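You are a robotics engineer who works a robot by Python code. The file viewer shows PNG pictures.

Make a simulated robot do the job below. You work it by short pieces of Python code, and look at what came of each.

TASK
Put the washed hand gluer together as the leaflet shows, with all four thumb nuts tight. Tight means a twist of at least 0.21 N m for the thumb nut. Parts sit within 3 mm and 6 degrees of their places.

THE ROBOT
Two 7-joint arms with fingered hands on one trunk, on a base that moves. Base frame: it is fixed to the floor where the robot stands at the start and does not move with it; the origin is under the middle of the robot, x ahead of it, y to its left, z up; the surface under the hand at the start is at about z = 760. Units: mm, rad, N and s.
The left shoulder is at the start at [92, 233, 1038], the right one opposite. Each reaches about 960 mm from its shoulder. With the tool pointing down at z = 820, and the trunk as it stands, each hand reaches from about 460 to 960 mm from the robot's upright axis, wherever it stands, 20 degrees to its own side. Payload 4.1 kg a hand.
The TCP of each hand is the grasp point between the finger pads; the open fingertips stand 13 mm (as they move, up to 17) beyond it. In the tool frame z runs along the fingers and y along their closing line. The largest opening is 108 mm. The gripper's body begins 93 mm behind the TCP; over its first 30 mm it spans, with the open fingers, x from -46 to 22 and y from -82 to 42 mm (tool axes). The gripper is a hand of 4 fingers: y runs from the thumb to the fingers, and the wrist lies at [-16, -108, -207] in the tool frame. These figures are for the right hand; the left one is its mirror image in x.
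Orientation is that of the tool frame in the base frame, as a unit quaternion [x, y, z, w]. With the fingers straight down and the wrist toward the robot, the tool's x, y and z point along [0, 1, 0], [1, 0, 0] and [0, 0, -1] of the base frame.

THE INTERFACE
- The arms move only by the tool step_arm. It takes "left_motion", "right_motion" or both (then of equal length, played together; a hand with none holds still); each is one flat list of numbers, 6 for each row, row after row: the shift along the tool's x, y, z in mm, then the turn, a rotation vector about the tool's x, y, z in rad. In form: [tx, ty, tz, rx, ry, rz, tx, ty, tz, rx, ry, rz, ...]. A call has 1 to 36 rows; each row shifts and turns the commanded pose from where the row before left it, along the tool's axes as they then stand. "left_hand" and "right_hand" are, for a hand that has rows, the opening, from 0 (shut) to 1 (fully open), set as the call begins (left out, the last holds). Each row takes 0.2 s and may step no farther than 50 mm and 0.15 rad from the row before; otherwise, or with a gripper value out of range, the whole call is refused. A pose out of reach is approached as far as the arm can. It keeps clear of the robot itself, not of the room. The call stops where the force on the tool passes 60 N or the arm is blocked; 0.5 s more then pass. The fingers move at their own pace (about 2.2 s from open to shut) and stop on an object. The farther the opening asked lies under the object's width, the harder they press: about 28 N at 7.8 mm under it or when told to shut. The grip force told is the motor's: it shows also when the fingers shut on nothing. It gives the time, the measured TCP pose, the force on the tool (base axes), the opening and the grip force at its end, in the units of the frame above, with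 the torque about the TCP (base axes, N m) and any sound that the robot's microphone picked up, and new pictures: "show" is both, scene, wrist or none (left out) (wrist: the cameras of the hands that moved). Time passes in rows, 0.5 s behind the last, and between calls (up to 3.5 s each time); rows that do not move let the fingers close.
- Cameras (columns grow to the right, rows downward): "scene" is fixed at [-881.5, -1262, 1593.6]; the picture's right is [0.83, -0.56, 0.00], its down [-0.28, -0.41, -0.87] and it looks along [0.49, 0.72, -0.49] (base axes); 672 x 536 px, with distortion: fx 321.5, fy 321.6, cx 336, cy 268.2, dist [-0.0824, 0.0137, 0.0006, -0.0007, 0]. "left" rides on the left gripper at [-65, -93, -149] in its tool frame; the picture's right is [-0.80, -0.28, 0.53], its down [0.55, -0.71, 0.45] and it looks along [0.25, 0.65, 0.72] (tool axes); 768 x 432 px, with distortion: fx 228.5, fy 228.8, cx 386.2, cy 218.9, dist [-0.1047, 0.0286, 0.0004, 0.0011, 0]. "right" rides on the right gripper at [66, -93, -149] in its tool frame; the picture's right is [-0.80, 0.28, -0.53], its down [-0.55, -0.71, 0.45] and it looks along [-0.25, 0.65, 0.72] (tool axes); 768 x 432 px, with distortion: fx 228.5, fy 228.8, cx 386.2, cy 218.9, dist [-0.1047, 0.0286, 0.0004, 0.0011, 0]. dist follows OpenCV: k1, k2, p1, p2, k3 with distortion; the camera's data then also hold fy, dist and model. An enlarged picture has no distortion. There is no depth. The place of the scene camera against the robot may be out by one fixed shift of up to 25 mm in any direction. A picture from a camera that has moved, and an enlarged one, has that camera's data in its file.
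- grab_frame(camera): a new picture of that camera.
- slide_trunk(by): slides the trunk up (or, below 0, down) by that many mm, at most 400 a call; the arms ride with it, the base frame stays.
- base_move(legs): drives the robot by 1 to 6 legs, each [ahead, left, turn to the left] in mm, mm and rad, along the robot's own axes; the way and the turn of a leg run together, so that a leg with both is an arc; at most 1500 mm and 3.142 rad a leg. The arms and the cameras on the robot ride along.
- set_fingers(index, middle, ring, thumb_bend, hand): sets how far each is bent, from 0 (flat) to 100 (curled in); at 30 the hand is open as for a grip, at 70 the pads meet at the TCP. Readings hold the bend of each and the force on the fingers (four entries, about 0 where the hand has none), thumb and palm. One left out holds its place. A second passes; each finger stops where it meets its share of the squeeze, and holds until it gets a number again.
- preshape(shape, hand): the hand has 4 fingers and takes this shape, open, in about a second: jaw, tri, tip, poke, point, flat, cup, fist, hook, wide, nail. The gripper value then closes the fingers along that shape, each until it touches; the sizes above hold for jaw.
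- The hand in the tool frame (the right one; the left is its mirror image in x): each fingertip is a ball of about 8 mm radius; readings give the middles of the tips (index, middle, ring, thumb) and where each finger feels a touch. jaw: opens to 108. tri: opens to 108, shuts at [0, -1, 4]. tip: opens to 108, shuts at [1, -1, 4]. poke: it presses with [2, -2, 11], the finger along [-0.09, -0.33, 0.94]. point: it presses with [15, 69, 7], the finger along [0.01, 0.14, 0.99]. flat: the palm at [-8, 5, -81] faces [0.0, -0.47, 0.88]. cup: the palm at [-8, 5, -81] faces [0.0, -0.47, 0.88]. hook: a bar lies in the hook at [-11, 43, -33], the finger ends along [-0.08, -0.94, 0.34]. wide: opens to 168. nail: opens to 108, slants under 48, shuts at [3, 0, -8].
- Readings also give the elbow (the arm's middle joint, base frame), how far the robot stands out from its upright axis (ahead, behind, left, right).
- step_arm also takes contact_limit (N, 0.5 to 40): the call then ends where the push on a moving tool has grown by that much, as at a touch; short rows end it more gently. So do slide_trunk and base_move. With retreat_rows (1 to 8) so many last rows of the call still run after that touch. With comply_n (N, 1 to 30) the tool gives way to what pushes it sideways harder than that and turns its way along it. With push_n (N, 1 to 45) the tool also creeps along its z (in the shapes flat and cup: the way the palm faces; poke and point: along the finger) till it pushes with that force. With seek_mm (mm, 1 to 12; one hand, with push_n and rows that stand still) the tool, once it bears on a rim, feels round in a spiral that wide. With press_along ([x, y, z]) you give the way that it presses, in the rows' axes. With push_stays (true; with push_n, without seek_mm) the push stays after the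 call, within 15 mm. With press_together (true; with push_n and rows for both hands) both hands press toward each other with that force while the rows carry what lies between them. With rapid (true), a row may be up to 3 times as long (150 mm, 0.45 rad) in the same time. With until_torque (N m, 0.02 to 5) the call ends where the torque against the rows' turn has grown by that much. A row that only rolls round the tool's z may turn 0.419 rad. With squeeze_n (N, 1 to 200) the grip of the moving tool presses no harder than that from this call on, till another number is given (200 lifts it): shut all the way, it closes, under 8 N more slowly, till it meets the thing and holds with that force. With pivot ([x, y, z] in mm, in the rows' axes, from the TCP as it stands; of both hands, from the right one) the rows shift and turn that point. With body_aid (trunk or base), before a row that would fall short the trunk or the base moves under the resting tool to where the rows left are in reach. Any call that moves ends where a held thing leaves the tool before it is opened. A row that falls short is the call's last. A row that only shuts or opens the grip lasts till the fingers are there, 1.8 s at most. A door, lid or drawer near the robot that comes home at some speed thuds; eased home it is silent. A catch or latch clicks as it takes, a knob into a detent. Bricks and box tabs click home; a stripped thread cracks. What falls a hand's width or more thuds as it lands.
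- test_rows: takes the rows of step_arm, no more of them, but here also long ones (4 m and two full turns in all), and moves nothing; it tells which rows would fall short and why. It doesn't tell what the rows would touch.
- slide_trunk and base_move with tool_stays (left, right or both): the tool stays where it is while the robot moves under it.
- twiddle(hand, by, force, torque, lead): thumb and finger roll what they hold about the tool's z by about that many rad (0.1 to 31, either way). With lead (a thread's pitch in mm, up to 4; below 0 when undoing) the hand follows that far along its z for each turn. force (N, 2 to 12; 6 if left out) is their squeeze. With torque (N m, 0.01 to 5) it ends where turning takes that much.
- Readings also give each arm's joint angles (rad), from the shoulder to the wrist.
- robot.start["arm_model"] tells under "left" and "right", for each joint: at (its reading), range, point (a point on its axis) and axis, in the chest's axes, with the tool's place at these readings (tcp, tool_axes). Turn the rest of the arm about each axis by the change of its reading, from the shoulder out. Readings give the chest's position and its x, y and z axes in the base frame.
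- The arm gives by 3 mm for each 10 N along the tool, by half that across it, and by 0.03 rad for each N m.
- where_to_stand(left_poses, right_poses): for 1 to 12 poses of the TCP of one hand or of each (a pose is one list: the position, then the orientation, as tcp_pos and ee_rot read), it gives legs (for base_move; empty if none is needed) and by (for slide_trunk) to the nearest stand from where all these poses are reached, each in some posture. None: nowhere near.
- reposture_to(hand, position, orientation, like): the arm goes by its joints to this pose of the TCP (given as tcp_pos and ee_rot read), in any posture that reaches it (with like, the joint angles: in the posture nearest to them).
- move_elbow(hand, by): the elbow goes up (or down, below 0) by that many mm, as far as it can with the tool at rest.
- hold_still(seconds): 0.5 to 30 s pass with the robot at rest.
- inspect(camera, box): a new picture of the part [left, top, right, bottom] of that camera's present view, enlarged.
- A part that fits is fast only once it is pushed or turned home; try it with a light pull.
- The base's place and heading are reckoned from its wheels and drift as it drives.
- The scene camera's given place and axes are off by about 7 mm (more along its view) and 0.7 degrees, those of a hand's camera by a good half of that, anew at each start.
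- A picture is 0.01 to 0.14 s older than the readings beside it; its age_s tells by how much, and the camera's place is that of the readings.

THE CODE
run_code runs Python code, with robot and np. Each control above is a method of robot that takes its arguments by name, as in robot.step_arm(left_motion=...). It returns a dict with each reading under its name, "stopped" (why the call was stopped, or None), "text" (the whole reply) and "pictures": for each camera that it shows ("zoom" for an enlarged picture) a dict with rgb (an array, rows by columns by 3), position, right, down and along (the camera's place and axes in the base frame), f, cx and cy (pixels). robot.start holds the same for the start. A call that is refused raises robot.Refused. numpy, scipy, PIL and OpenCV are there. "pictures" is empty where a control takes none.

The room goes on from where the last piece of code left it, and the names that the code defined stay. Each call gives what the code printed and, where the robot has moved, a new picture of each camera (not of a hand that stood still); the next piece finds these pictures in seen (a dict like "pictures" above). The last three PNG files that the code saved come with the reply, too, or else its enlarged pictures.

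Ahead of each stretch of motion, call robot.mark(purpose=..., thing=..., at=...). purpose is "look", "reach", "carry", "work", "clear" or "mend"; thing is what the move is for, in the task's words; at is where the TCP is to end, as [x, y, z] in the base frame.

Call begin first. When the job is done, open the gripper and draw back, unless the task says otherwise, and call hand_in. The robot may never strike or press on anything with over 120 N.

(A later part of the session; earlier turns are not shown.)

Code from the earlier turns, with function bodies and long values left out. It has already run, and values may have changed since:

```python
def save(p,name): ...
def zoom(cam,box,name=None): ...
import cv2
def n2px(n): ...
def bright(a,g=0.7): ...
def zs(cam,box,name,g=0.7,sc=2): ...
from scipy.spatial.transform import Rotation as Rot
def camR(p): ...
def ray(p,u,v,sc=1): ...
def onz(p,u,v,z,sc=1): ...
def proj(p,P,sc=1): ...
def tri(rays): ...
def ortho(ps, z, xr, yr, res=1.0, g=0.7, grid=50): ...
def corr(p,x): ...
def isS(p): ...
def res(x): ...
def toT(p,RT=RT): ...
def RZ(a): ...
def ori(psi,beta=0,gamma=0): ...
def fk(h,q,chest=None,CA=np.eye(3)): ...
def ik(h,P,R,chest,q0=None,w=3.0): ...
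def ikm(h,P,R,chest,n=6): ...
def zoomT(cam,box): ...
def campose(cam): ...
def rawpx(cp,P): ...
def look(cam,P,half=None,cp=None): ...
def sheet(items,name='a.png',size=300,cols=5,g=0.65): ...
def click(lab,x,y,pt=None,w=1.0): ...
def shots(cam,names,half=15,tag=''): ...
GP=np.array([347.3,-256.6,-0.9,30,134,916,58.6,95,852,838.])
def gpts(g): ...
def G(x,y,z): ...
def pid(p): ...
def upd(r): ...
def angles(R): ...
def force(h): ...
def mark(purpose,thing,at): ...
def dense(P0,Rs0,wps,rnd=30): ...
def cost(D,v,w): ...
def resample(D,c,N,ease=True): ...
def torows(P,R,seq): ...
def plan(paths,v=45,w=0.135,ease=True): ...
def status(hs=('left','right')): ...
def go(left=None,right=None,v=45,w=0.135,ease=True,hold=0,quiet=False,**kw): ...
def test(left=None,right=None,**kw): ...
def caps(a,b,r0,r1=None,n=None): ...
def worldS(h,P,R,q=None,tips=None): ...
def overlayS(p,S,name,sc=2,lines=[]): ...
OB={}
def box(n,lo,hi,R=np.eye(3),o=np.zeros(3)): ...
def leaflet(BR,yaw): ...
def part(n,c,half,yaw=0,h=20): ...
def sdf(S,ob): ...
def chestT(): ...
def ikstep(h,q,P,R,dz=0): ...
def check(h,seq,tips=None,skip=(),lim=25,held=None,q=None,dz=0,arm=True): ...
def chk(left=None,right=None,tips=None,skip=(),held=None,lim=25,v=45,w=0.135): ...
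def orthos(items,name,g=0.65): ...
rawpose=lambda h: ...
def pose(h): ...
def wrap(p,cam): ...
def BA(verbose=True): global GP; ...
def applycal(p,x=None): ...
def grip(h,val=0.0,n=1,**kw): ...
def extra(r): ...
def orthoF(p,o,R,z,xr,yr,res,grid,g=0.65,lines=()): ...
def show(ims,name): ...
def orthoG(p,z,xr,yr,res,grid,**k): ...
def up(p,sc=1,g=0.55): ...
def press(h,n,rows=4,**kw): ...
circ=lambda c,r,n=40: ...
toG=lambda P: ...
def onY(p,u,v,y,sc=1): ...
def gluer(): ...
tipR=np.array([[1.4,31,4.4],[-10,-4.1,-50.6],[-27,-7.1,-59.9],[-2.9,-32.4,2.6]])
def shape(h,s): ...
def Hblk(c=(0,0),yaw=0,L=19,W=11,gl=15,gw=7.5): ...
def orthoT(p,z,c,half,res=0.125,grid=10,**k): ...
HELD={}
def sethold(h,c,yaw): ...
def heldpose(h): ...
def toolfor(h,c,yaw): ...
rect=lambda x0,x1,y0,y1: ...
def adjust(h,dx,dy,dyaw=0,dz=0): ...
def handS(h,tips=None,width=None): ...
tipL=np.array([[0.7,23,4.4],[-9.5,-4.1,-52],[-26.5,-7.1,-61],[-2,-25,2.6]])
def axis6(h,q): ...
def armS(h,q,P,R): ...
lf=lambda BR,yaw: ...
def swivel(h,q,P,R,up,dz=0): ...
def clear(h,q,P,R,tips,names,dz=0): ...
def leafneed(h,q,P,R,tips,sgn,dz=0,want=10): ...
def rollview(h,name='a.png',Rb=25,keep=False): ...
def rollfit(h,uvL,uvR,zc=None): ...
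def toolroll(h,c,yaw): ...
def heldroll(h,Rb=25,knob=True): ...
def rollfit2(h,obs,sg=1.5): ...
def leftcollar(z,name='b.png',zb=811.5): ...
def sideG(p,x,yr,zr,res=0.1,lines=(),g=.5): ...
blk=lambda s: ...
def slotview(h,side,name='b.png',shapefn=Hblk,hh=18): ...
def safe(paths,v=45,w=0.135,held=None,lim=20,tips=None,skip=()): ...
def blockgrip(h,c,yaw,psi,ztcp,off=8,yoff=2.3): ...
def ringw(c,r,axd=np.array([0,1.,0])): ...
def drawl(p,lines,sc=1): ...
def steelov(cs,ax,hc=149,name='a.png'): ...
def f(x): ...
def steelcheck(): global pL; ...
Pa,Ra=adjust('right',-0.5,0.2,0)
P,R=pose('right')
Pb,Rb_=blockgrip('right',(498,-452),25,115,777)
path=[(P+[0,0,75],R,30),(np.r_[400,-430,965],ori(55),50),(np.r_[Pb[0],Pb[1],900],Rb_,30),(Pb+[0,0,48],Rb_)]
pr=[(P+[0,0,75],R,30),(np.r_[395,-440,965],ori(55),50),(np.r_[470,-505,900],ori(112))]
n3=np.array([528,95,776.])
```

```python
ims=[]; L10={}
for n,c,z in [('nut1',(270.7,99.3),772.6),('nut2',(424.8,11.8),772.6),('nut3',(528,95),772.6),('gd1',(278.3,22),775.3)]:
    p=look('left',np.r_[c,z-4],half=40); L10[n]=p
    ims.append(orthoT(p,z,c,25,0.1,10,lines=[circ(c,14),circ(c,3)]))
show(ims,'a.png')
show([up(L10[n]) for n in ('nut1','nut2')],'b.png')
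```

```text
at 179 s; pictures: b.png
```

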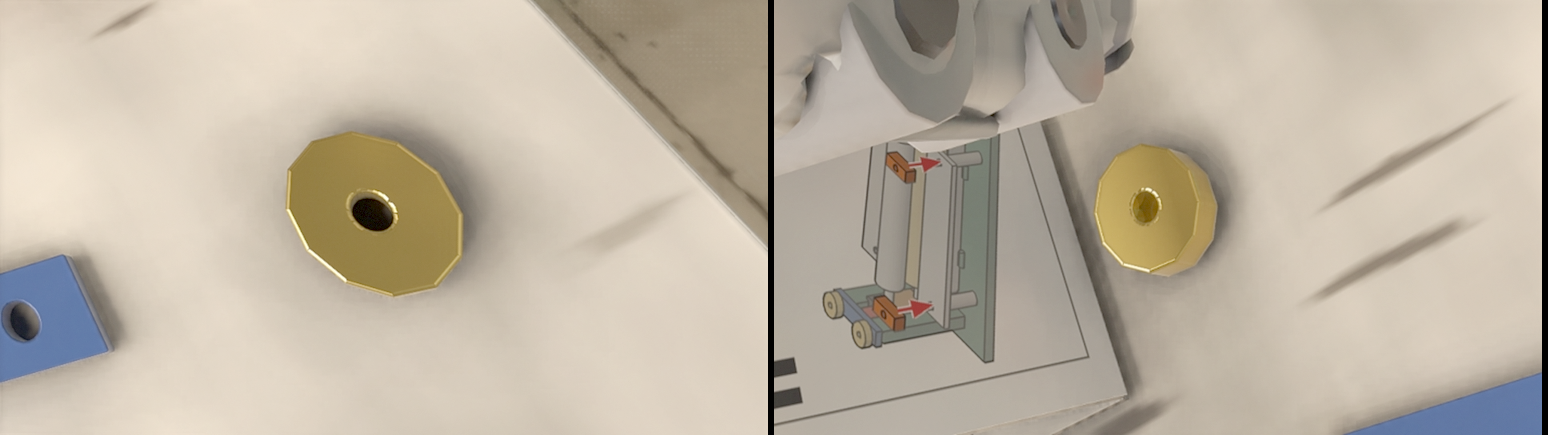

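View /workdir/runs/start0/a.png

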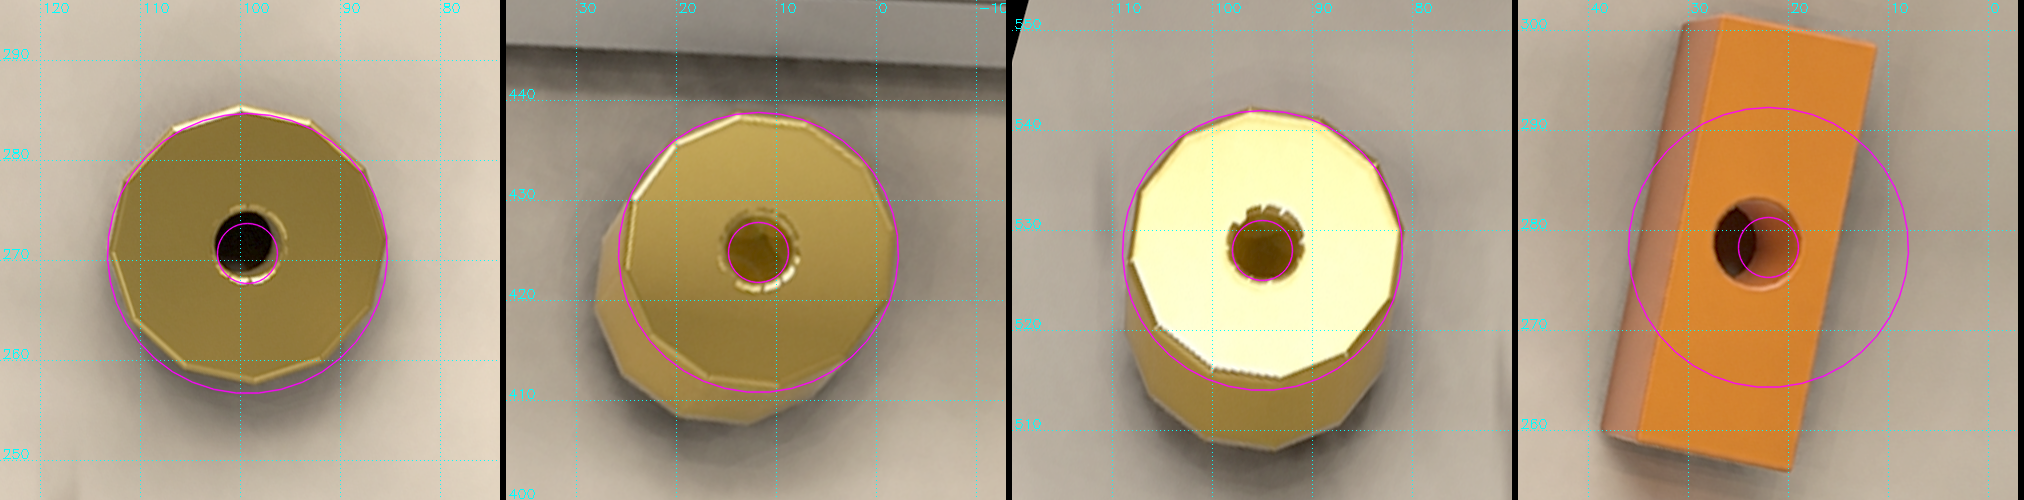

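```python
Rn=ori(-8); n3=np.array([528.6,94.7,775.5])+Rn[:,1]*1.4
pl=[(np.r_[440,110,925],ori(-45),40),(n3+[0,0,45],Rn,10),(n3+[0,0,22],Rn)]
safe({'left':pl,'right':pr},lim=20)
mark('reach','thumb nut in the way of the leaflet stand',n3+[0,0,22])
go(left=pl,right=pr,left_hand=0.42,right_hand=0.36)
p=look('left',n3,half=50)
p2=look('left',np.array([560,270,760.]),half=200)
show([orthoT(p,772.6,n3,25,0.1,10,lines=[circ((528.6,94.7),13.8)]),up(p)],'a.png')
```

```text
left rows 18 ik err 0.5 end q [ 0.93  1.26 -1.38  1.81  0.73 -0.67  1.06] 
   near: {'nut3': (13.4, 17, (2, -25, 4))}
right rows 18 ik err 0.3 end q [ 1.34  1.07 -1.34  1.58  2.26 -1.22 -1.35] 
   near: {'glue': (13.2, 0, (-3, -34, 4)), 'steel': (3.4, 0, (-3, -34, 4))}
left P [529.89  93.81 797.21] ang [-8.2   0.08  0.11] F [0.85 0.57 0.6 ] M [-0.01  0.02 -0.03] w 41.2 grip 0.1 ff [0.0, 0.0, 0.0, 0.1, 0.1, 0.1]  
   q [ 0.94  1.27 -1.41  1.8   0.7  -0.65  1.09] elbow [ 145.  284. 1135.] chest z 1167.1
right P [ 469.36 -506.06  900.3 ] ang [111.95  -0.21  -0.28] F [ 0.03 -0.85  0.6 ] M [-0.01 -0.    0.01] w 37.7 grip 0.1 ff [0.0, 0.0, 0.0, 0.1, 0.0, 0.1]  
   q [ 1.36  1.08 -1.39  1.6   2.27 -1.18 -1.36] elbow [ 235. -767. 1208.] chest z 1167.1
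at 183 s; pictures: scene, right, left, a.png
```

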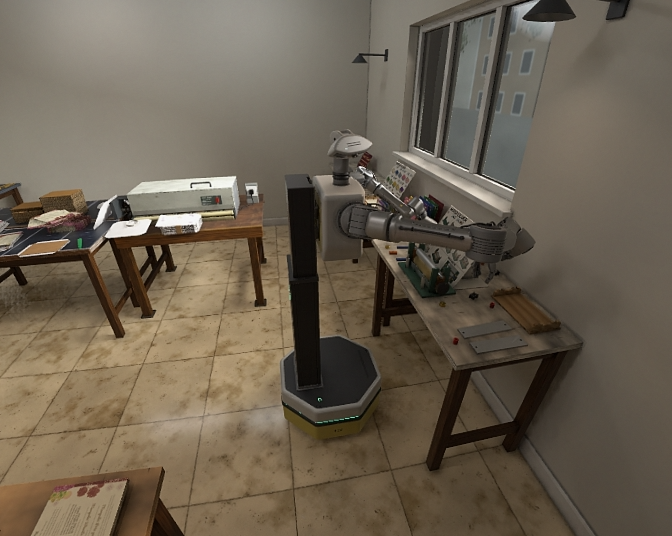

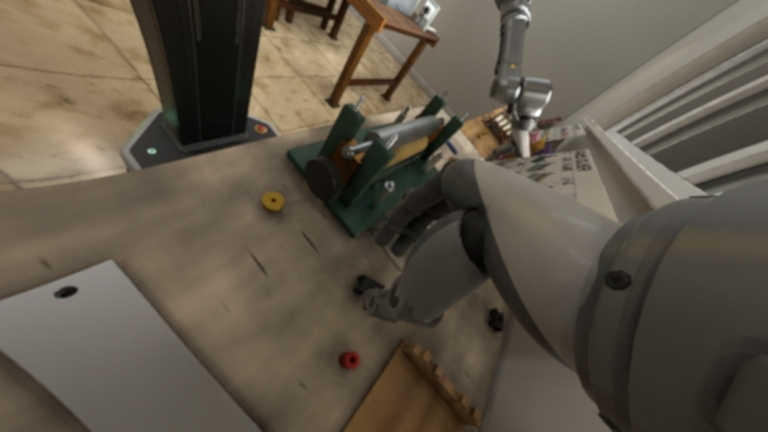

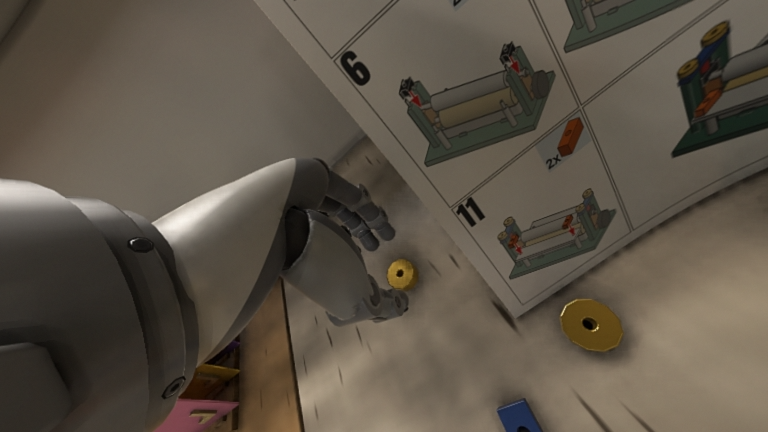

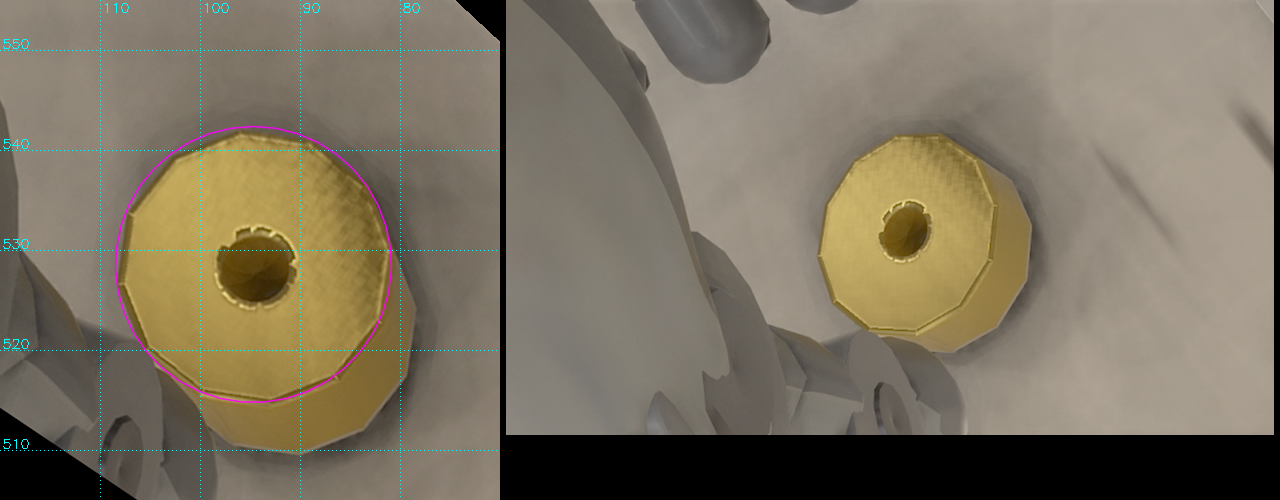

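```python
LE={}
LE['l']=zoomT('left',[150,230,400,432]); LE['r']=zoomT('right',[430,60,620,200]); LE['r2']=zoomT('right',[520,90,768,260])
ln=[[np.array([x,y,760.]) for x in np.linspace(300,768,30)] for y in (255,300,345)]
def leaflines(BR,yaw):
    o=np.array([BR[0],BR[1],760.]); R=RZ(yaw); u=np.array([.5,0,.866])
    c=[(0,0,0),(0,422,0),u*299+[0,422,0],u*299,(0,0,0)]; f=[(0,0,0),(184,0,0),(184,422,0),(0,422,0)]
    seg=lambda pts:[o+R@(np.array(a,float)*(1-t)+np.array(b,float)*t) for a,b in zip(pts[:-1],pts[1:]) for t in np.linspace(0,1,20)]
    return [seg(c),seg(f)]
def drawl(p,lines,sc=1):
    q=applycal(p); im=up(p,sc)
    for l_ in lines:
        X=np.array(l_,float); ok=((X-q['position'])@q['along'])>20; uv=((proj(q,X)+.5)*sc-.5)
        for a,b,o1,o2 in zip(uv[:-1],uv[1:],ok[:-1],ok[1:]):
            if o1 and o2 and max(abs(a).max(),abs(b).max())<1e4: cv2.line(im,tuple(np.int32(a*16).tolist()),tuple(np.int32(b*16).tolist()),(255,0,255),1,cv2.LINE_AA,4)
    return im
LL=leaflines((436,-380),-3)
show([drawl(LE['l'],ln),drawl(LE['r'],ln+LL)],'a.png')
pz=zoomT('left',[240,0,640,340])
show([drawl(LE['r2'],LL),drawl(pz,LL)],'b.png')
```

```text
at 183 s; pictures: a.png, b.png
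```

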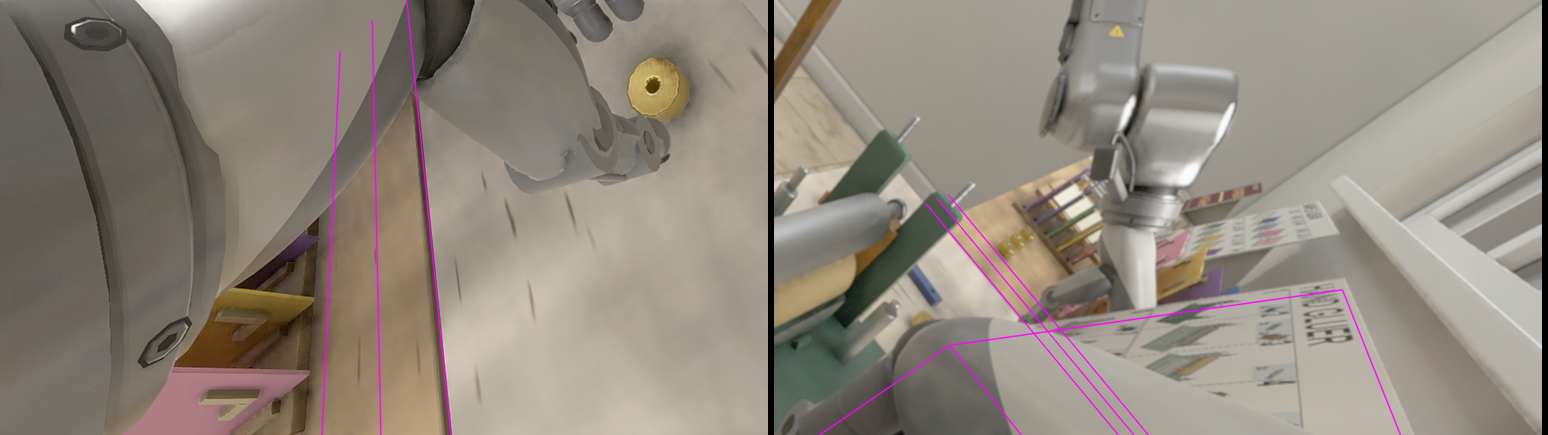

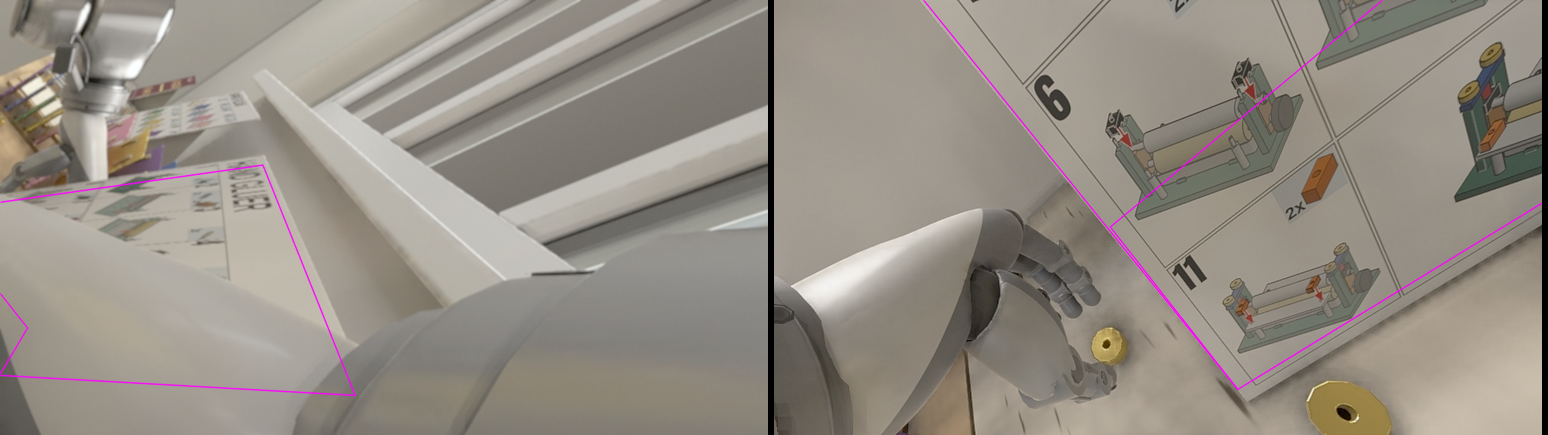

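```python
NB0=look('left',np.array([520,290,760.]),half=110)
n3=np.array([528.4,94.5,775.5])+Rn[:,1]*1.4
mark('reach','thumb nut in the way of the leaflet stand',n3)
go(left=[(n3,Rn)],v=10,contact_limit=4)
r=grip('left',0.0,n=1,squeeze_n=10)
```

```text
left P [529.77  94.39 775.68] ang [-7.82 -0.02  0.01] F [ 0.29  0.34 -0.3 ] M [-0.    0.01  0.01] w 41.2 grip 0.0 ff [0.0, 0.1, 0.1, 0.0, 0.0, 0.0]  
   q [ 0.9   1.24 -1.4   1.77  0.65 -0.63  1.11] elbow [ 146.  281. 1118.] chest z 1167.1
left P [529.73  94.3  775.79] ang [-7.88  0.03 -0.03] F [-0.24 -0.21  0.  ] M [-0.02 -0.01  0.02] w 19.8 grip 10.3 ff [5.8, 2.9, 0.0, 0.0, 8.6, 0.0] [[-7.6, 13.2, 3.7], [6.9, 12.3, 4.4], None, [-1.7, -12.0, 3.1]] 
   q [ 0.9   1.24 -1.4   1.77  0.65 -0.63  1.11] elbow [ 146.  281. 1118.] chest z 1167.1
   tips [[-9.0, 18.3, 4.6], [9.1, 17.8, 3.7], [27.6, 12.1, 0.5], [1.5, -17.1, 2.5]]
at 186 s; pictures: scene, left, 695_zoom.png
```

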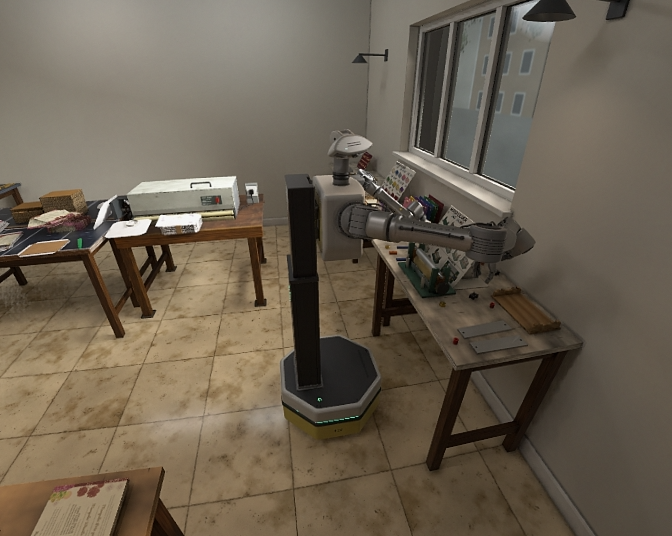

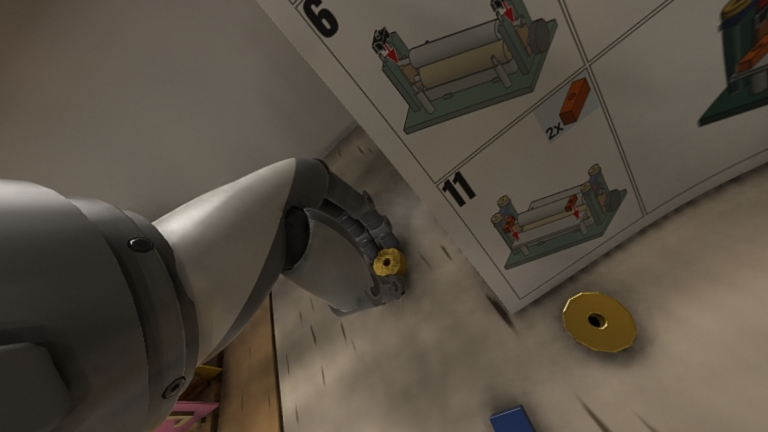

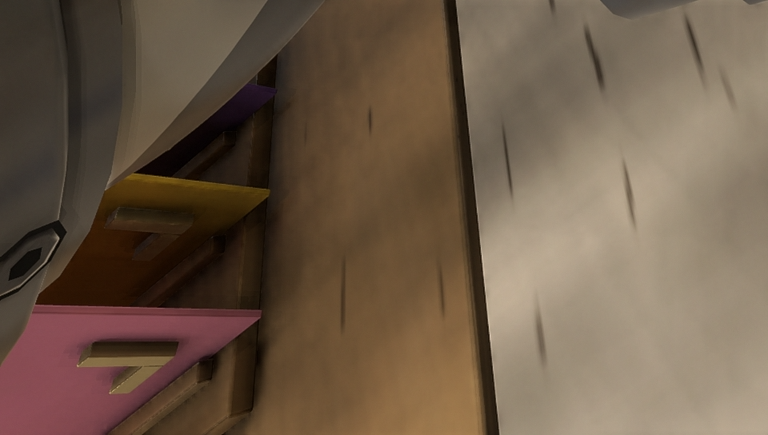

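```python
P,R=pose('left'); OB.pop('nut3',None); Pd=np.array([402,165,P[2]])
mark('carry','thumb nut in the way of the leaflet stand',Pd)
go(left=[(P+[0,0,20],R,12),(Pd+[0,0,20],R,10),(Pd+[0,0,5],R)],v=35,quiet=True)
P,R=pose('left')
go(left=[(np.r_[P[:2],Pd[2]-1.5],R)],v=3,ease=False,contact_limit=2.5)
mark('clear','thumb nut',pose('left')[0])
r=grip('left',0.42)
NB1=look('left',np.array([480,290,760.]),half=110)
p=look('left',Pd,half=50)
show([orthoT(NB0,760,(500,270),(80,60),0.3,20),orthoT(NB1,760,(500,270),(80,60),0.3,20),orthoT(p,772.6,Pd,25,0.1,10)],'a.png')
```

```text
left P [400.66 164.12 775.22] ang [-7.88 -0.04 -0.05] F [ 0.29 -0.96  0.2 ] M [ 0.   -0.01  0.01] w 20.1 grip 10.0 ff [5.9, 2.8, 0.1, 0.0, 8.8, 0.0] [[-7.2, 12.9, 3.4], [6.7, 12.4, 4.0], None, [-1.5, -12.9, 3.2]] 
   q [ 0.58  1.54 -1.29  2.02  0.39 -0.5   1.27] elbow [  34.  334. 1156.] chest z 1169.2
left P [400.61 164.12 775.26] ang [-7.88 -0.03 -0.04] F [0.7 0.4 0. ] M [-0.04  0.   -0.01] w 44.5 grip 0.2 ff [0.0, 0.1, 0.1, 0.0, 0.1, 0.0]  
   q [ 0.58  1.54 -1.29  2.02  0.39 -0.5   1.27] elbow [  34.  334. 1156.] chest z 1169.2
   tips [[-7.8, 30.8, 5.0], [9.9, 30.3, 4.6], [27.8, 30.4, 0.5], [2.4, -31.2, 3.3]]
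at 192 s; pictures: scene, left, a.png
```

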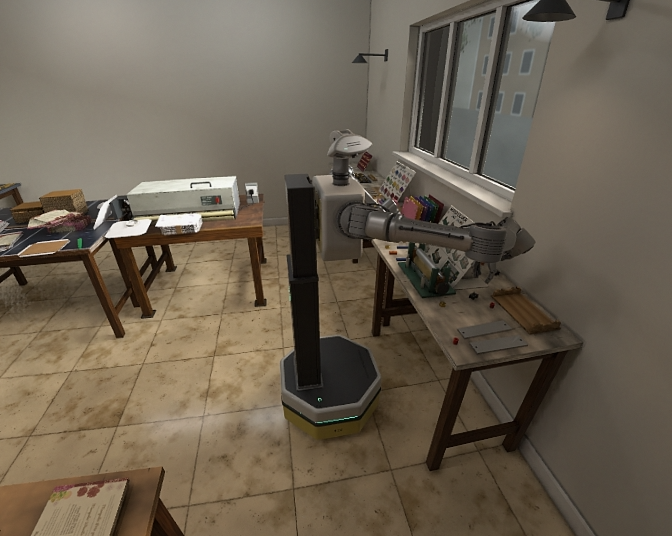

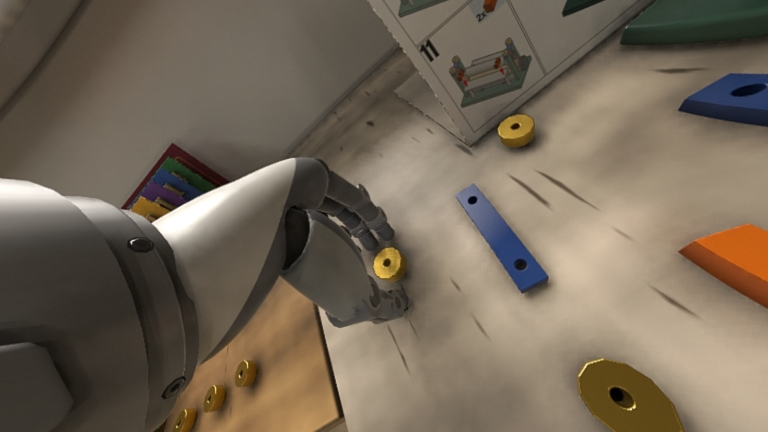

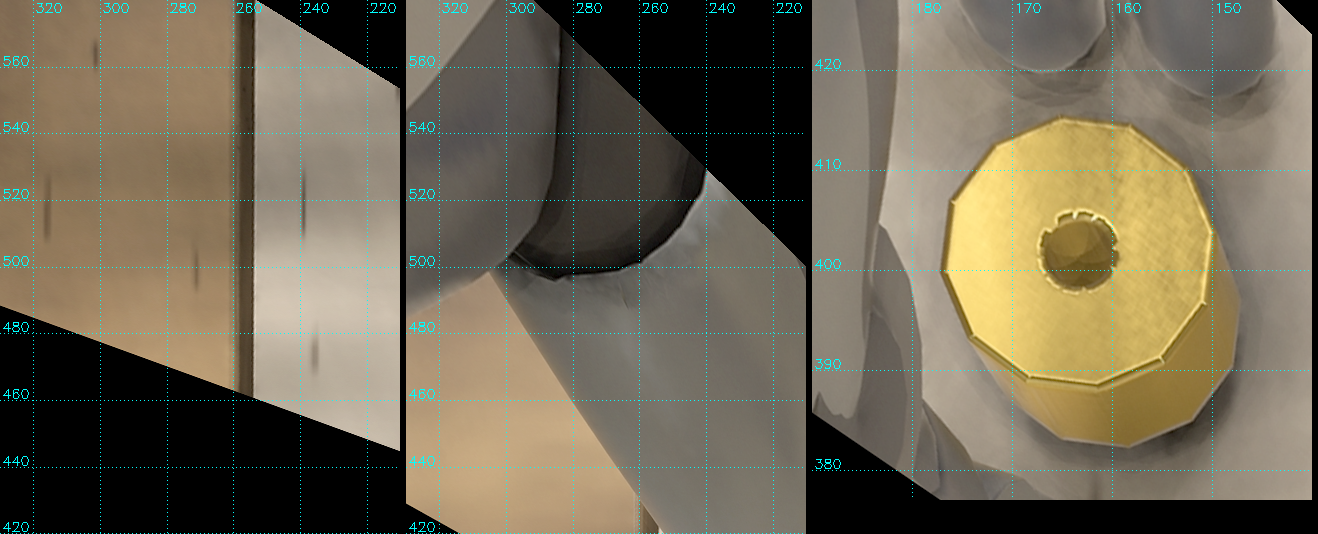

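```python
part('nut3',(401.8,163.5),(14,14),0,13)
LF={}
LF['l']=zoomT('left',[370,40,550,160]); LF['r']=zoomT('right',[545,100,640,160]); LF['r3']=zoomT('right',[350,215,470,300])
LF['s']=look('scene',np.array([560,-250,920.]),half=260)
show([drawl(LF['l'],LL),drawl(LF['r'],LL)],'a.png'); show([drawl(LF['r3'],LL),drawl(LF['s'],LL)],'b.png')
```

```text
at 192 s; pictures: a.png, b.png
```

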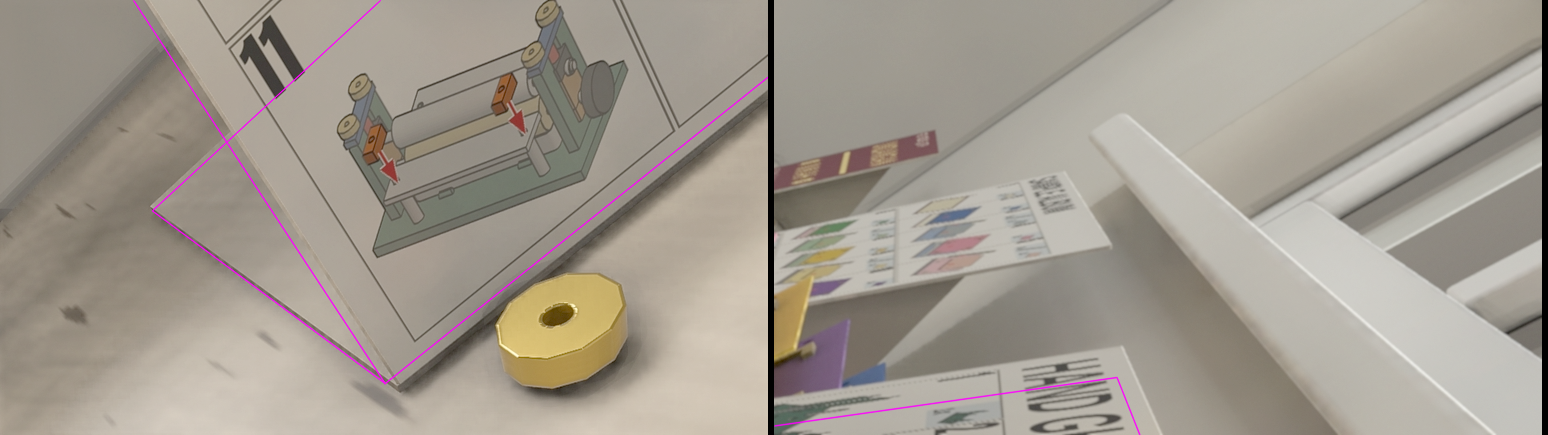

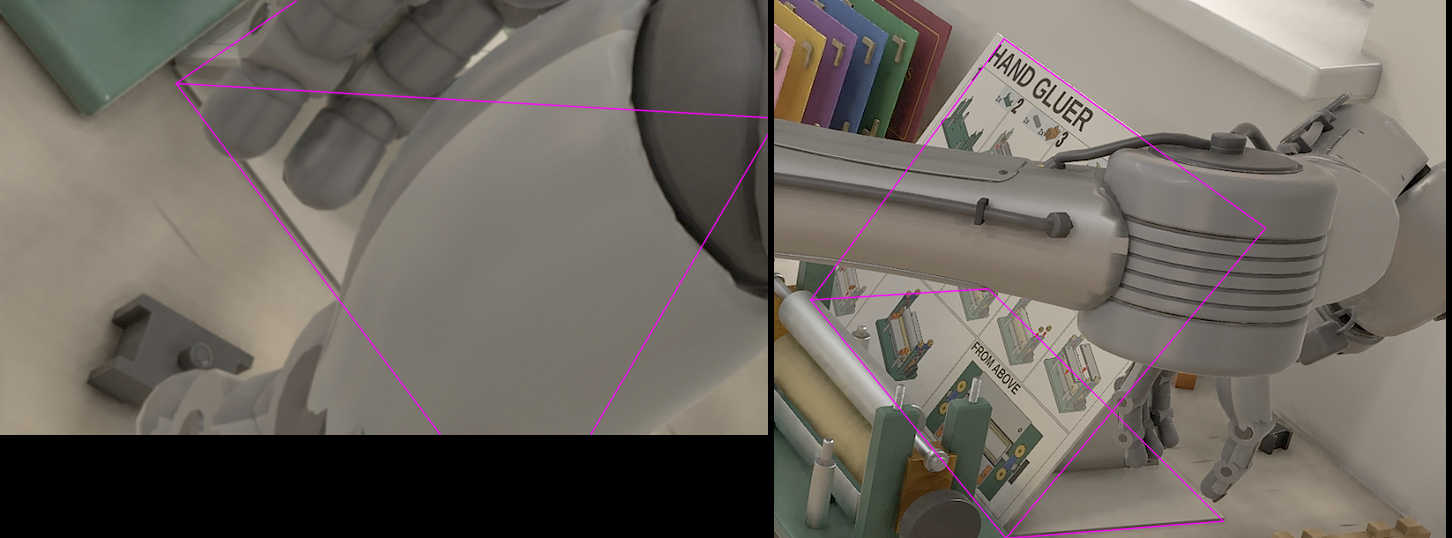

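```python
A=applycal
print('BL bottom',onz(A(LF['l']),401,392,760),'foot back left',onz(A(LF['l']),150,206,763))
print('BR bottom',onz(A(LF['r3']),172,66,760))
r1=ray(A(LF['r']),1123-774,347); r2=ray(A(LF['s']),1000-774,34)
print('TL',tri([r1,r2]))
```

```text
BL bottom [451.06  41.08 760.  ] foot back left [640.08  31.93 763.  ]
BR bottom [ 430.88 -376.66  760.  ]
TL (array([ 598.52,   27.18, 1025.36]), [0.5, 0.5])
at 192 s; pictures: none, as the robot has not moved
```

```python
def leaflet(BR,yaw):
    o=np.array([BR[0],BR[1],760.]); R=RZ(yaw)
    box('leaflet',(-1,0,0),(5,420,304),R@Rot.from_euler('y',29.3,degrees=True).as_matrix(),o)
    box('lfoot',(0,0,0),(189,420,3),R,o); box('lstrut',(85,78,0),(180,342,150),R,o); box('lstrut2',(140,78,0),(180,342,245),R,o)
leaflet((431,-377),-2.8)
ub=RZ(-2.8)@np.array([np.sin(np.radians(29.3)),0,np.cos(np.radians(29.3))]); nb=RZ(-2.8)@np.array([np.cos(np.radians(29.3)),0,-np.sin(np.radians(29.3))])
top=np.array([431,-377,760.])+RZ(-2.8)@[0,209,0]+ub*303.5; print(top)
P,R=pose('left')
for gam in (20,28):
    Rg=ori(-2.8,0,gam); print(Rg[:,2])
    Pg=top-ub*15+nb*1.8+Rg[:,1]*2
    pl=[(P+[0,0,70],R,50),(np.r_[480,20,1060],ori(-5,0,gam*.7),60),(Pg-Rg[:,2]*62,Rg,15),(Pg-Rg[:,2]*42,Rg)]
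    safe({'left':pl},lim=40)
    seq=plan({'left':pl+[(Pg,Rg),(Pg+[35,280,0],Rg)]})[1]['left']
    check('left',seq,lim=40,skip=('leaflet','lstrut','lstrut2'))
    rows=plan({'left':pl+[(Pg,Rg),(Pg+[35,280,0],Rg),(Pg+[50,17,0],Rg)]})[0]['left']; print(len(rows),robot.test_rows(left_motion=[float(x) for x in rows[:36].ravel()])['text'][:300])
```

```text
[ 589.56 -175.51 1024.67]
[-0.34  0.02 -0.94]
left rows 15 ik err 0.5 end q [ 1.6   0.71 -1.29  1.39  1.47 -1.45  0.97] 
   near: {'table': (15.4, 0, (-8, 31, 7)), 'nut3': (9.4, 0, (-8, 31, 7)), 'leaflet': (15.7, 11, (-8, 31, 6)), 'lstrut2': (19.9, 14, (-8, 31, 7))}
left rows 22 ik err 0.5 end q [ 1.42  1.04 -1.26  1.23  1.53 -1.33  0.45] 
   near: {'table': (15.6, 0, (-8, 31, 7)), 'nut3': (9.6, 0, (-8, 31, 7)), 'sill': (25.7, 21, (33, 24, -95))}
27 every row is in reach
left fingertips at the last pose, as now bent (base frame): [[549.0, -407.0, 995.0], [557.0, -391.0, 996.0], [566.0, -375.0, 1000.0], [502.0, -373.0, 1018.0]]
[-0.47  0.02 -0.88]
left rows 15 ik err 0.5 end q [ 1.64  0.61 -1.3   1.16  1.59 -1.53  0.83] 
   near: {'table': (15.5, 0, (-8, 31, 7)), 'nut3': (9.5, 0, (-8, 31, 7)), 'leaflet': (10.0, 11, (-8, 31, 6)), 'lstrut2': (14.7, 14, (-8, 31, 6)), 'sill': (33.3, 13, (34, 37, -64))}
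left rows 22 ik err 0.4 end q [ 1.48  0.92 -1.29  0.99  1.61 -1.46  0.33] 
   near: {'table': (15.7, 0, (-8, 31, 7)), 'nut3': (9.6, 0, (-8, 31, 7)), 'sill': (15.1, 21, (33, 24, -95))}
27 every row is in reach
left fingertips at the last pose, as now bent (base frame): [[547.0, -406.0, 992.0], [556.0, -391.0, 992.0], [565.0, -375.0, 996.0], [504.0, -374.0, 1022.0]]
at 192 s; pictures: scene
```

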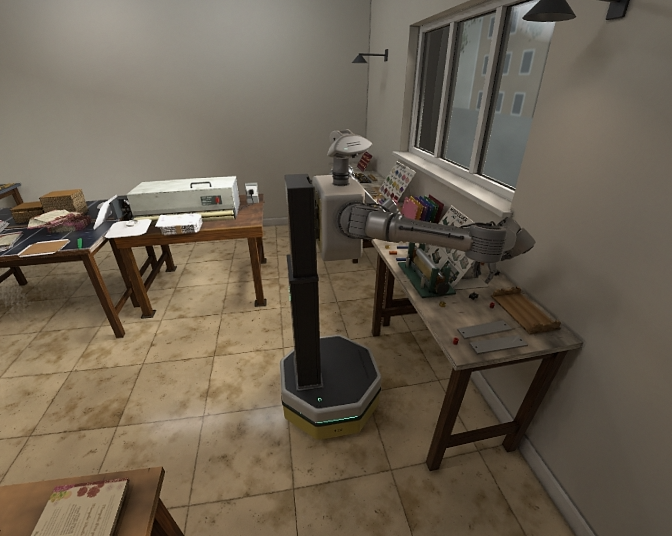

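```python
Rg=ori(-2.8,0,23); Pg=top-ub*15+nb*1.8+Rg[:,1]*2
pl=[(P+[0,0,70],R,50),(np.r_[490,0,1075],ori(-5,0,16),60),(Pg-Rg[:,2]*72,Rg,20),(Pg-Rg[:,2]*40,Rg)]
safe({'left':pl},lim=40)
mark('reach','leaflet stand',Pg-Rg[:,2]*40)
go(left=pl)
LL=leaflines((431,-377),-2.8)
def toplines(top): return [[top+RZ(-2.8)@[0,y,0]+nb*t for y in np.linspace(-209,209,40)] for t in (0,4)]
pa=look('left',top,half=70); pb=look('right',top,half=130)
show([drawl(pa,toplines(top)),drawl(pb,toplines(top))],'a.png')
```

```text
left rows 15 ik err 0.5 end q [ 1.61  0.68 -1.29  1.31  1.51 -1.47  0.92] 
   near: {'table': (15.8, 0, (-8, 31, 7)), 'nut3': (9.7, 0, (-8, 31, 7)), 'leaflet': (24.8, 14, (10, 30, 6)), 'lstrut2': (16.0, 14, (-8, 31, 6))}
left P [ 604.07 -176.56 1047.43] ang [-2.79  0.14 22.79] F [-0.15 -0.17  0.3 ] M [0.02 0.03 0.  ] w 44.7 grip 0.1 ff [0.1, 0.0, 0.0, 0.1, 0.0, 0.1]  
   q [ 1.61  0.69 -1.27  1.33  1.5  -1.5   0.93] elbow [ 313.   60. 1242.] chest z 1160.5
at 195 s; pictures: scene, left, a.png
```

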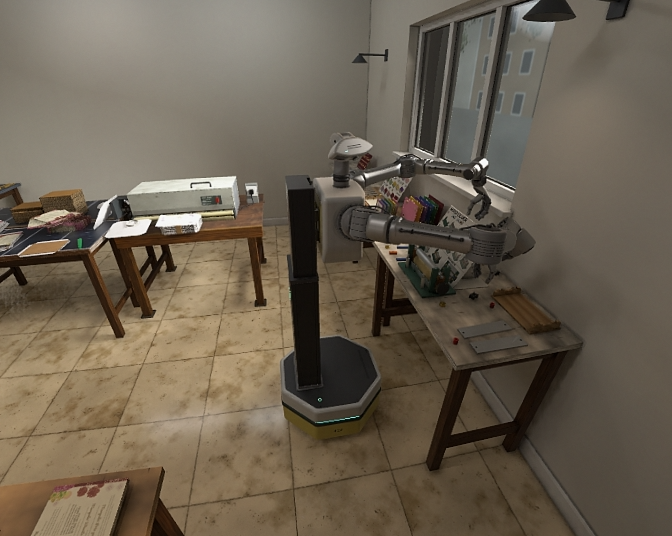

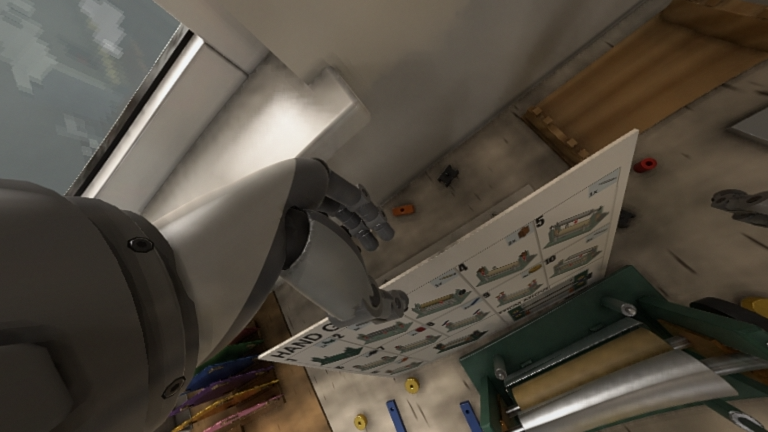

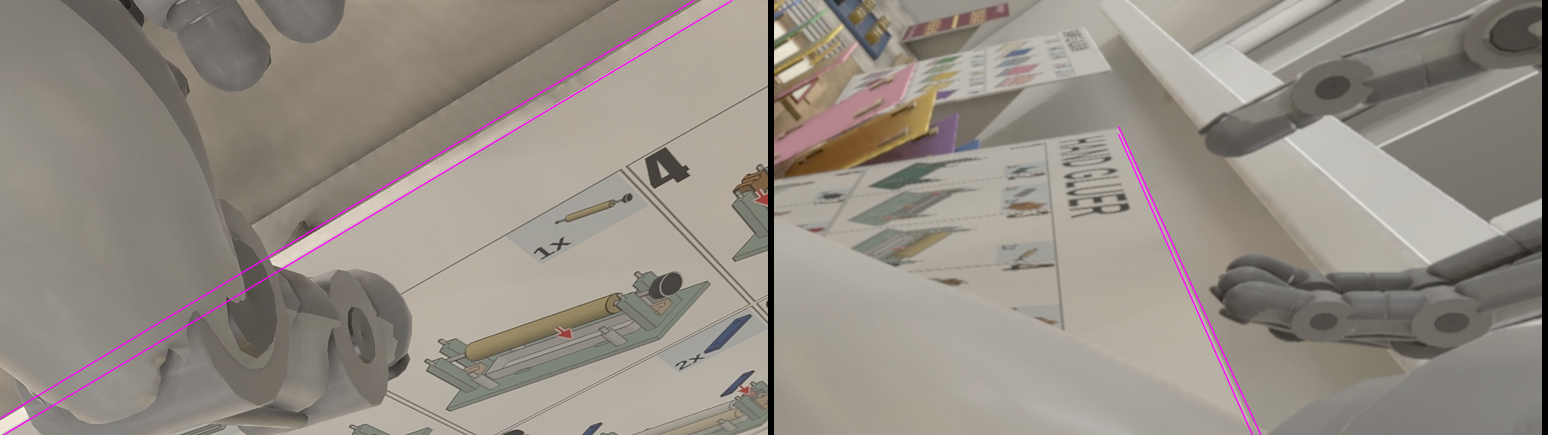

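```python
Q={}
Q['bk2']=look('left',np.array([726,-283,775.]),half=50); Q['gd2']=look('left',np.array([725,-167,772.]),half=50)
show([orthoT(Q['bk2'],778,(726,-283),35,0.125,10,g=.5),orthoT(Q['gd2'],775.3,(725,-167),35,0.125,10,g=.6),up(Q['bk2'])],'a.png')
mark('reach','leaflet stand',Pg)
go(left=[(Pg,Rg)],v=16,left_hand=0.25)
r=grip('left',0.0,n=1,squeeze_n=28)
```

```text
left P [ 584.54 -173.75 1009.91] ang [-2.88 -0.28 23.33] F [ 0.65  0.27 -0.3 ] M [-0.01  0.02 -0.02] w 27.3 grip 0.0 ff [0.0, 0.1, 0.1, 0.0, 0.0, 0.0]  
   q [ 1.56  0.73 -1.3   1.45  1.49 -1.45  1.  ] elbow [ 309.   78. 1224.] chest z 1159.5
left P [ 584.53 -173.78 1009.51] ang [-2.92 -0.25 23.4 ] F [-0.14  0.59  0.  ] M [-0.01 -0.01 -0.07] w 0.0 grip 27.9 ff [6.7, 2.8, 2.5, 0.1, 11.4, 0.0] [[-8.4, -0.7, 4.5], [9.0, -1.0, 4.5], [27.6, 0.5, -0.1], [-1.3, -3.4, 4.0]] 
   q [ 1.56  0.73 -1.3   1.45  1.49 -1.45  1.  ] elbow [ 310.   80. 1224.] chest z 1159.4
   tips [[-9.7, 4.7, 4.3], [9.6, 4.5, 3.5], [28.0, 4.8, 1.7], [-0.9, -8.9, 2.8]]
at 199 s; pictures: scene, left, a.png
```

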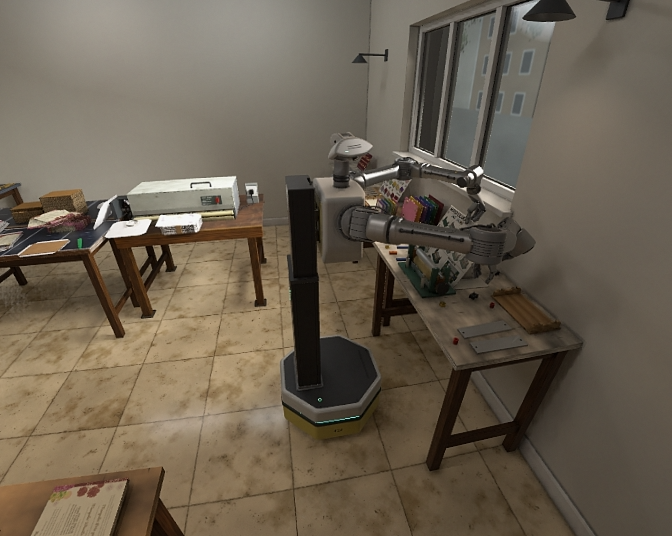

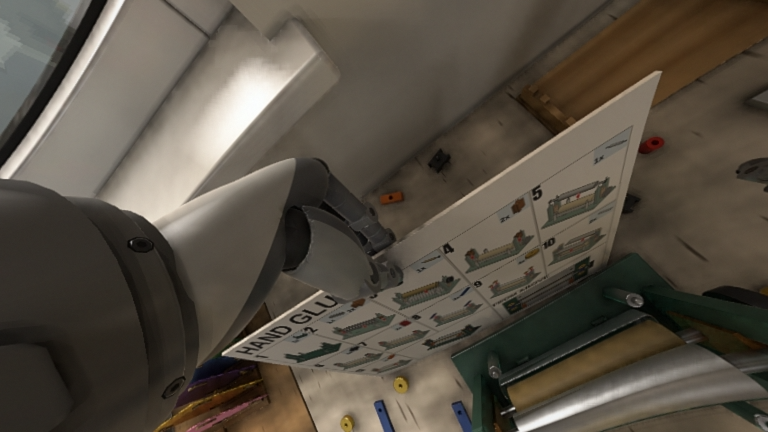

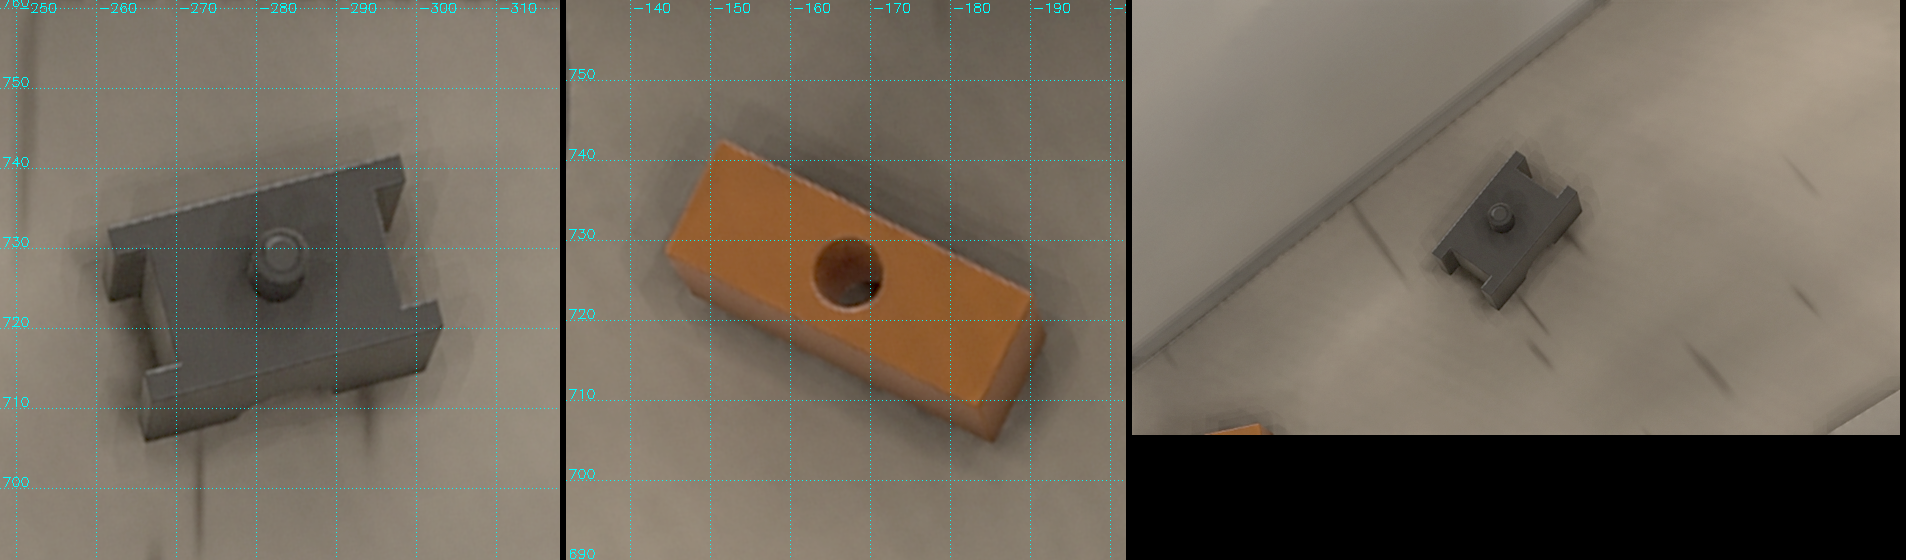

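```python
part('bk2',(726.2,-282.2),(11,19),14.4,25); part('gd2',(726,-167.2),(8,22),-26.3,15.3)
tipJ=[[9,26,4.3],[-9.5,26,4.3],[-28,26,0],[-2,-27,2.8]]
tipJs=[[9,20,4.3],[-9.5,20,4.3],[-28,20,0],[-2,-22,2.8]]
import io,contextlib
def chkq(h,path,**k):
    b=io.StringIO()
    with contextlib.redirect_stdout(b): check(h,plan({h:path})[1][h],**k)
    return b.getvalue().replace('\n',' ')
for dx,dy in((25,280),(55,285)):
    leaflet((431+dx,-377+dy),-2.8); print('--- leaflet',dx,dy)
    for gam in(-10,-16):
        Rk=ori(14.4,0,gam); Pk=np.array([726.2,-282.2,777])+Rk[:,0]*4+Rk[:,1]*2.3
        print('bk2',gam,chkq('right',[(np.r_[560,-420,930],ori(40),40),(Pk-Rk[:,2]*60,Rk),(Pk,Rk)],tips=tipJ,lim=25,skip=('table','bk2')))
    for bet in(0,10,18):
        Rk=ori(-26.3,bet,-12); Pk=np.array([726,-167.2,776])-Rk[:,0]*0+Rk[:,1]*2.3
        print('gd2',bet,chkq('right',[(np.r_[560,-420,930],ori(40),40),(np.r_[690,-280,860],Rk,40),(Pk-Rk[:,2]*40,Rk),(Pk,Rk)],tips=tipJs,lim=25,skip=('table','bk2','gd2')))
leaflet((431,-377),-2.8)
```

```text
--- leaflet 25 280
bk2 -10 right rows 18 ik err 0.5 end q [ 1.3   0.28 -1.64  0.83  0.77 -0.54  1.17]     near: {'wall': (-14.1, 17, (-32, 46, -39)), 'other arm': (44, 15)} 
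bk2 -16 right rows 18 ik err 0.1 end q [ 1.22  0.31 -1.55  0.88  0.46 -0.53  1.33]     near: {'wall': (-9.1, 17, (-32, 46, -39)), 'other arm': (59, 15)} 
gd2 0 right rows 24 ik err 473.1 end q [ 1.27 -0.4  -2.44  0.03  1.87 -1.1   1.07]     near: {'other arm': (-52, 20), 'leaflet': (-39.2, 22, (-16, -108, -207)), 'wall': (0.7, 23, (9, 37, -37)), 'lstrut2': (-0.9, 22, (68, -98, -156)), 'lstrut': (0.8, 23, (68, -98, -156))} 
gd2 10 right rows 24 ik err 451.2 end q [ 1.06 -0.4  -2.49  0.03  1.97 -1.03  1.  ]     near: {'other arm': (-47, 21), 'leaflet': (-19.3, 23, (-9, -165, -198)), 'wall': (3.9, 23, (9, 30, -14)), 'lstrut2': (22.4, 23, (68, -98, -156)), 'lstrut': (23.2, 23, (68, -98, -156)), 'steel': (18.1, 23, (-208, -266, -269))} 
gd2 18 right rows 24 ik err 15.6 end q [ 1.55 -0.14 -2.55  0.61  1.38 -0.64  2.33]     near: {'other arm': (-33, 21), 'leaflet': (5.8, 21, (68, -98, -156)), 'wall': (5.3, 23, (9, 30, -14))} 
--- leaflet 55 285
bk2 -10 right rows 18 ik err 0.5 end q [ 1.3   0.28 -1.64  0.83  0.77 -0.54  1.17]     near: {'wall': (-14.1, 17, (-32, 46, -39)), 'other arm': (44, 15)} 
bk2 -16 right rows 18 ik err 0.1 end q [ 1.22  0.31 -1.55  0.88  0.46 -0.53  1.33]     near: {'wall': (-9.1, 17, (-32, 46, -39)), 'other arm': (59, 15)} 
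gd2 0 right rows 24 ik err 473.1 end q [ 1.27 -0.4  -2.44  0.03  1.87 -1.1   1.07]     near: {'other arm': (-52, 20), 'leaflet': (-31.6, 23, (-16, -108, -207)), 'wall': (0.7, 23, (9, 37, -37)), 'lstrut2': (5.5, 22, (68, -98, -156)), 'lstrut': (6.8, 23, (68, -98, -156))} 
gd2 10 right rows 24 ik err 451.2 end q [ 1.06 -0.4  -2.49  0.03  1.97 -1.03  1.  ]     near: {'other arm': (-47, 21), 'leaflet': (-10.8, 21, (68, -98, -156)), 'wall': (3.9, 23, (9, 30, -14)), 'steel': (18.1, 23, (-208, -266, -269))} 
gd2 18 right rows 24 ik err 15.6 end q [ 1.55 -0.14 -2.55  0.61  1.38 -0.64  2.33]     near: {'other arm': (-33, 21), 'leaflet': (-7.9, 21, (68, -98, -156)), 'wall': (5.3, 23, (9, 30, -14))}
at 199 s; pictures: none, as the robot has not moved
```

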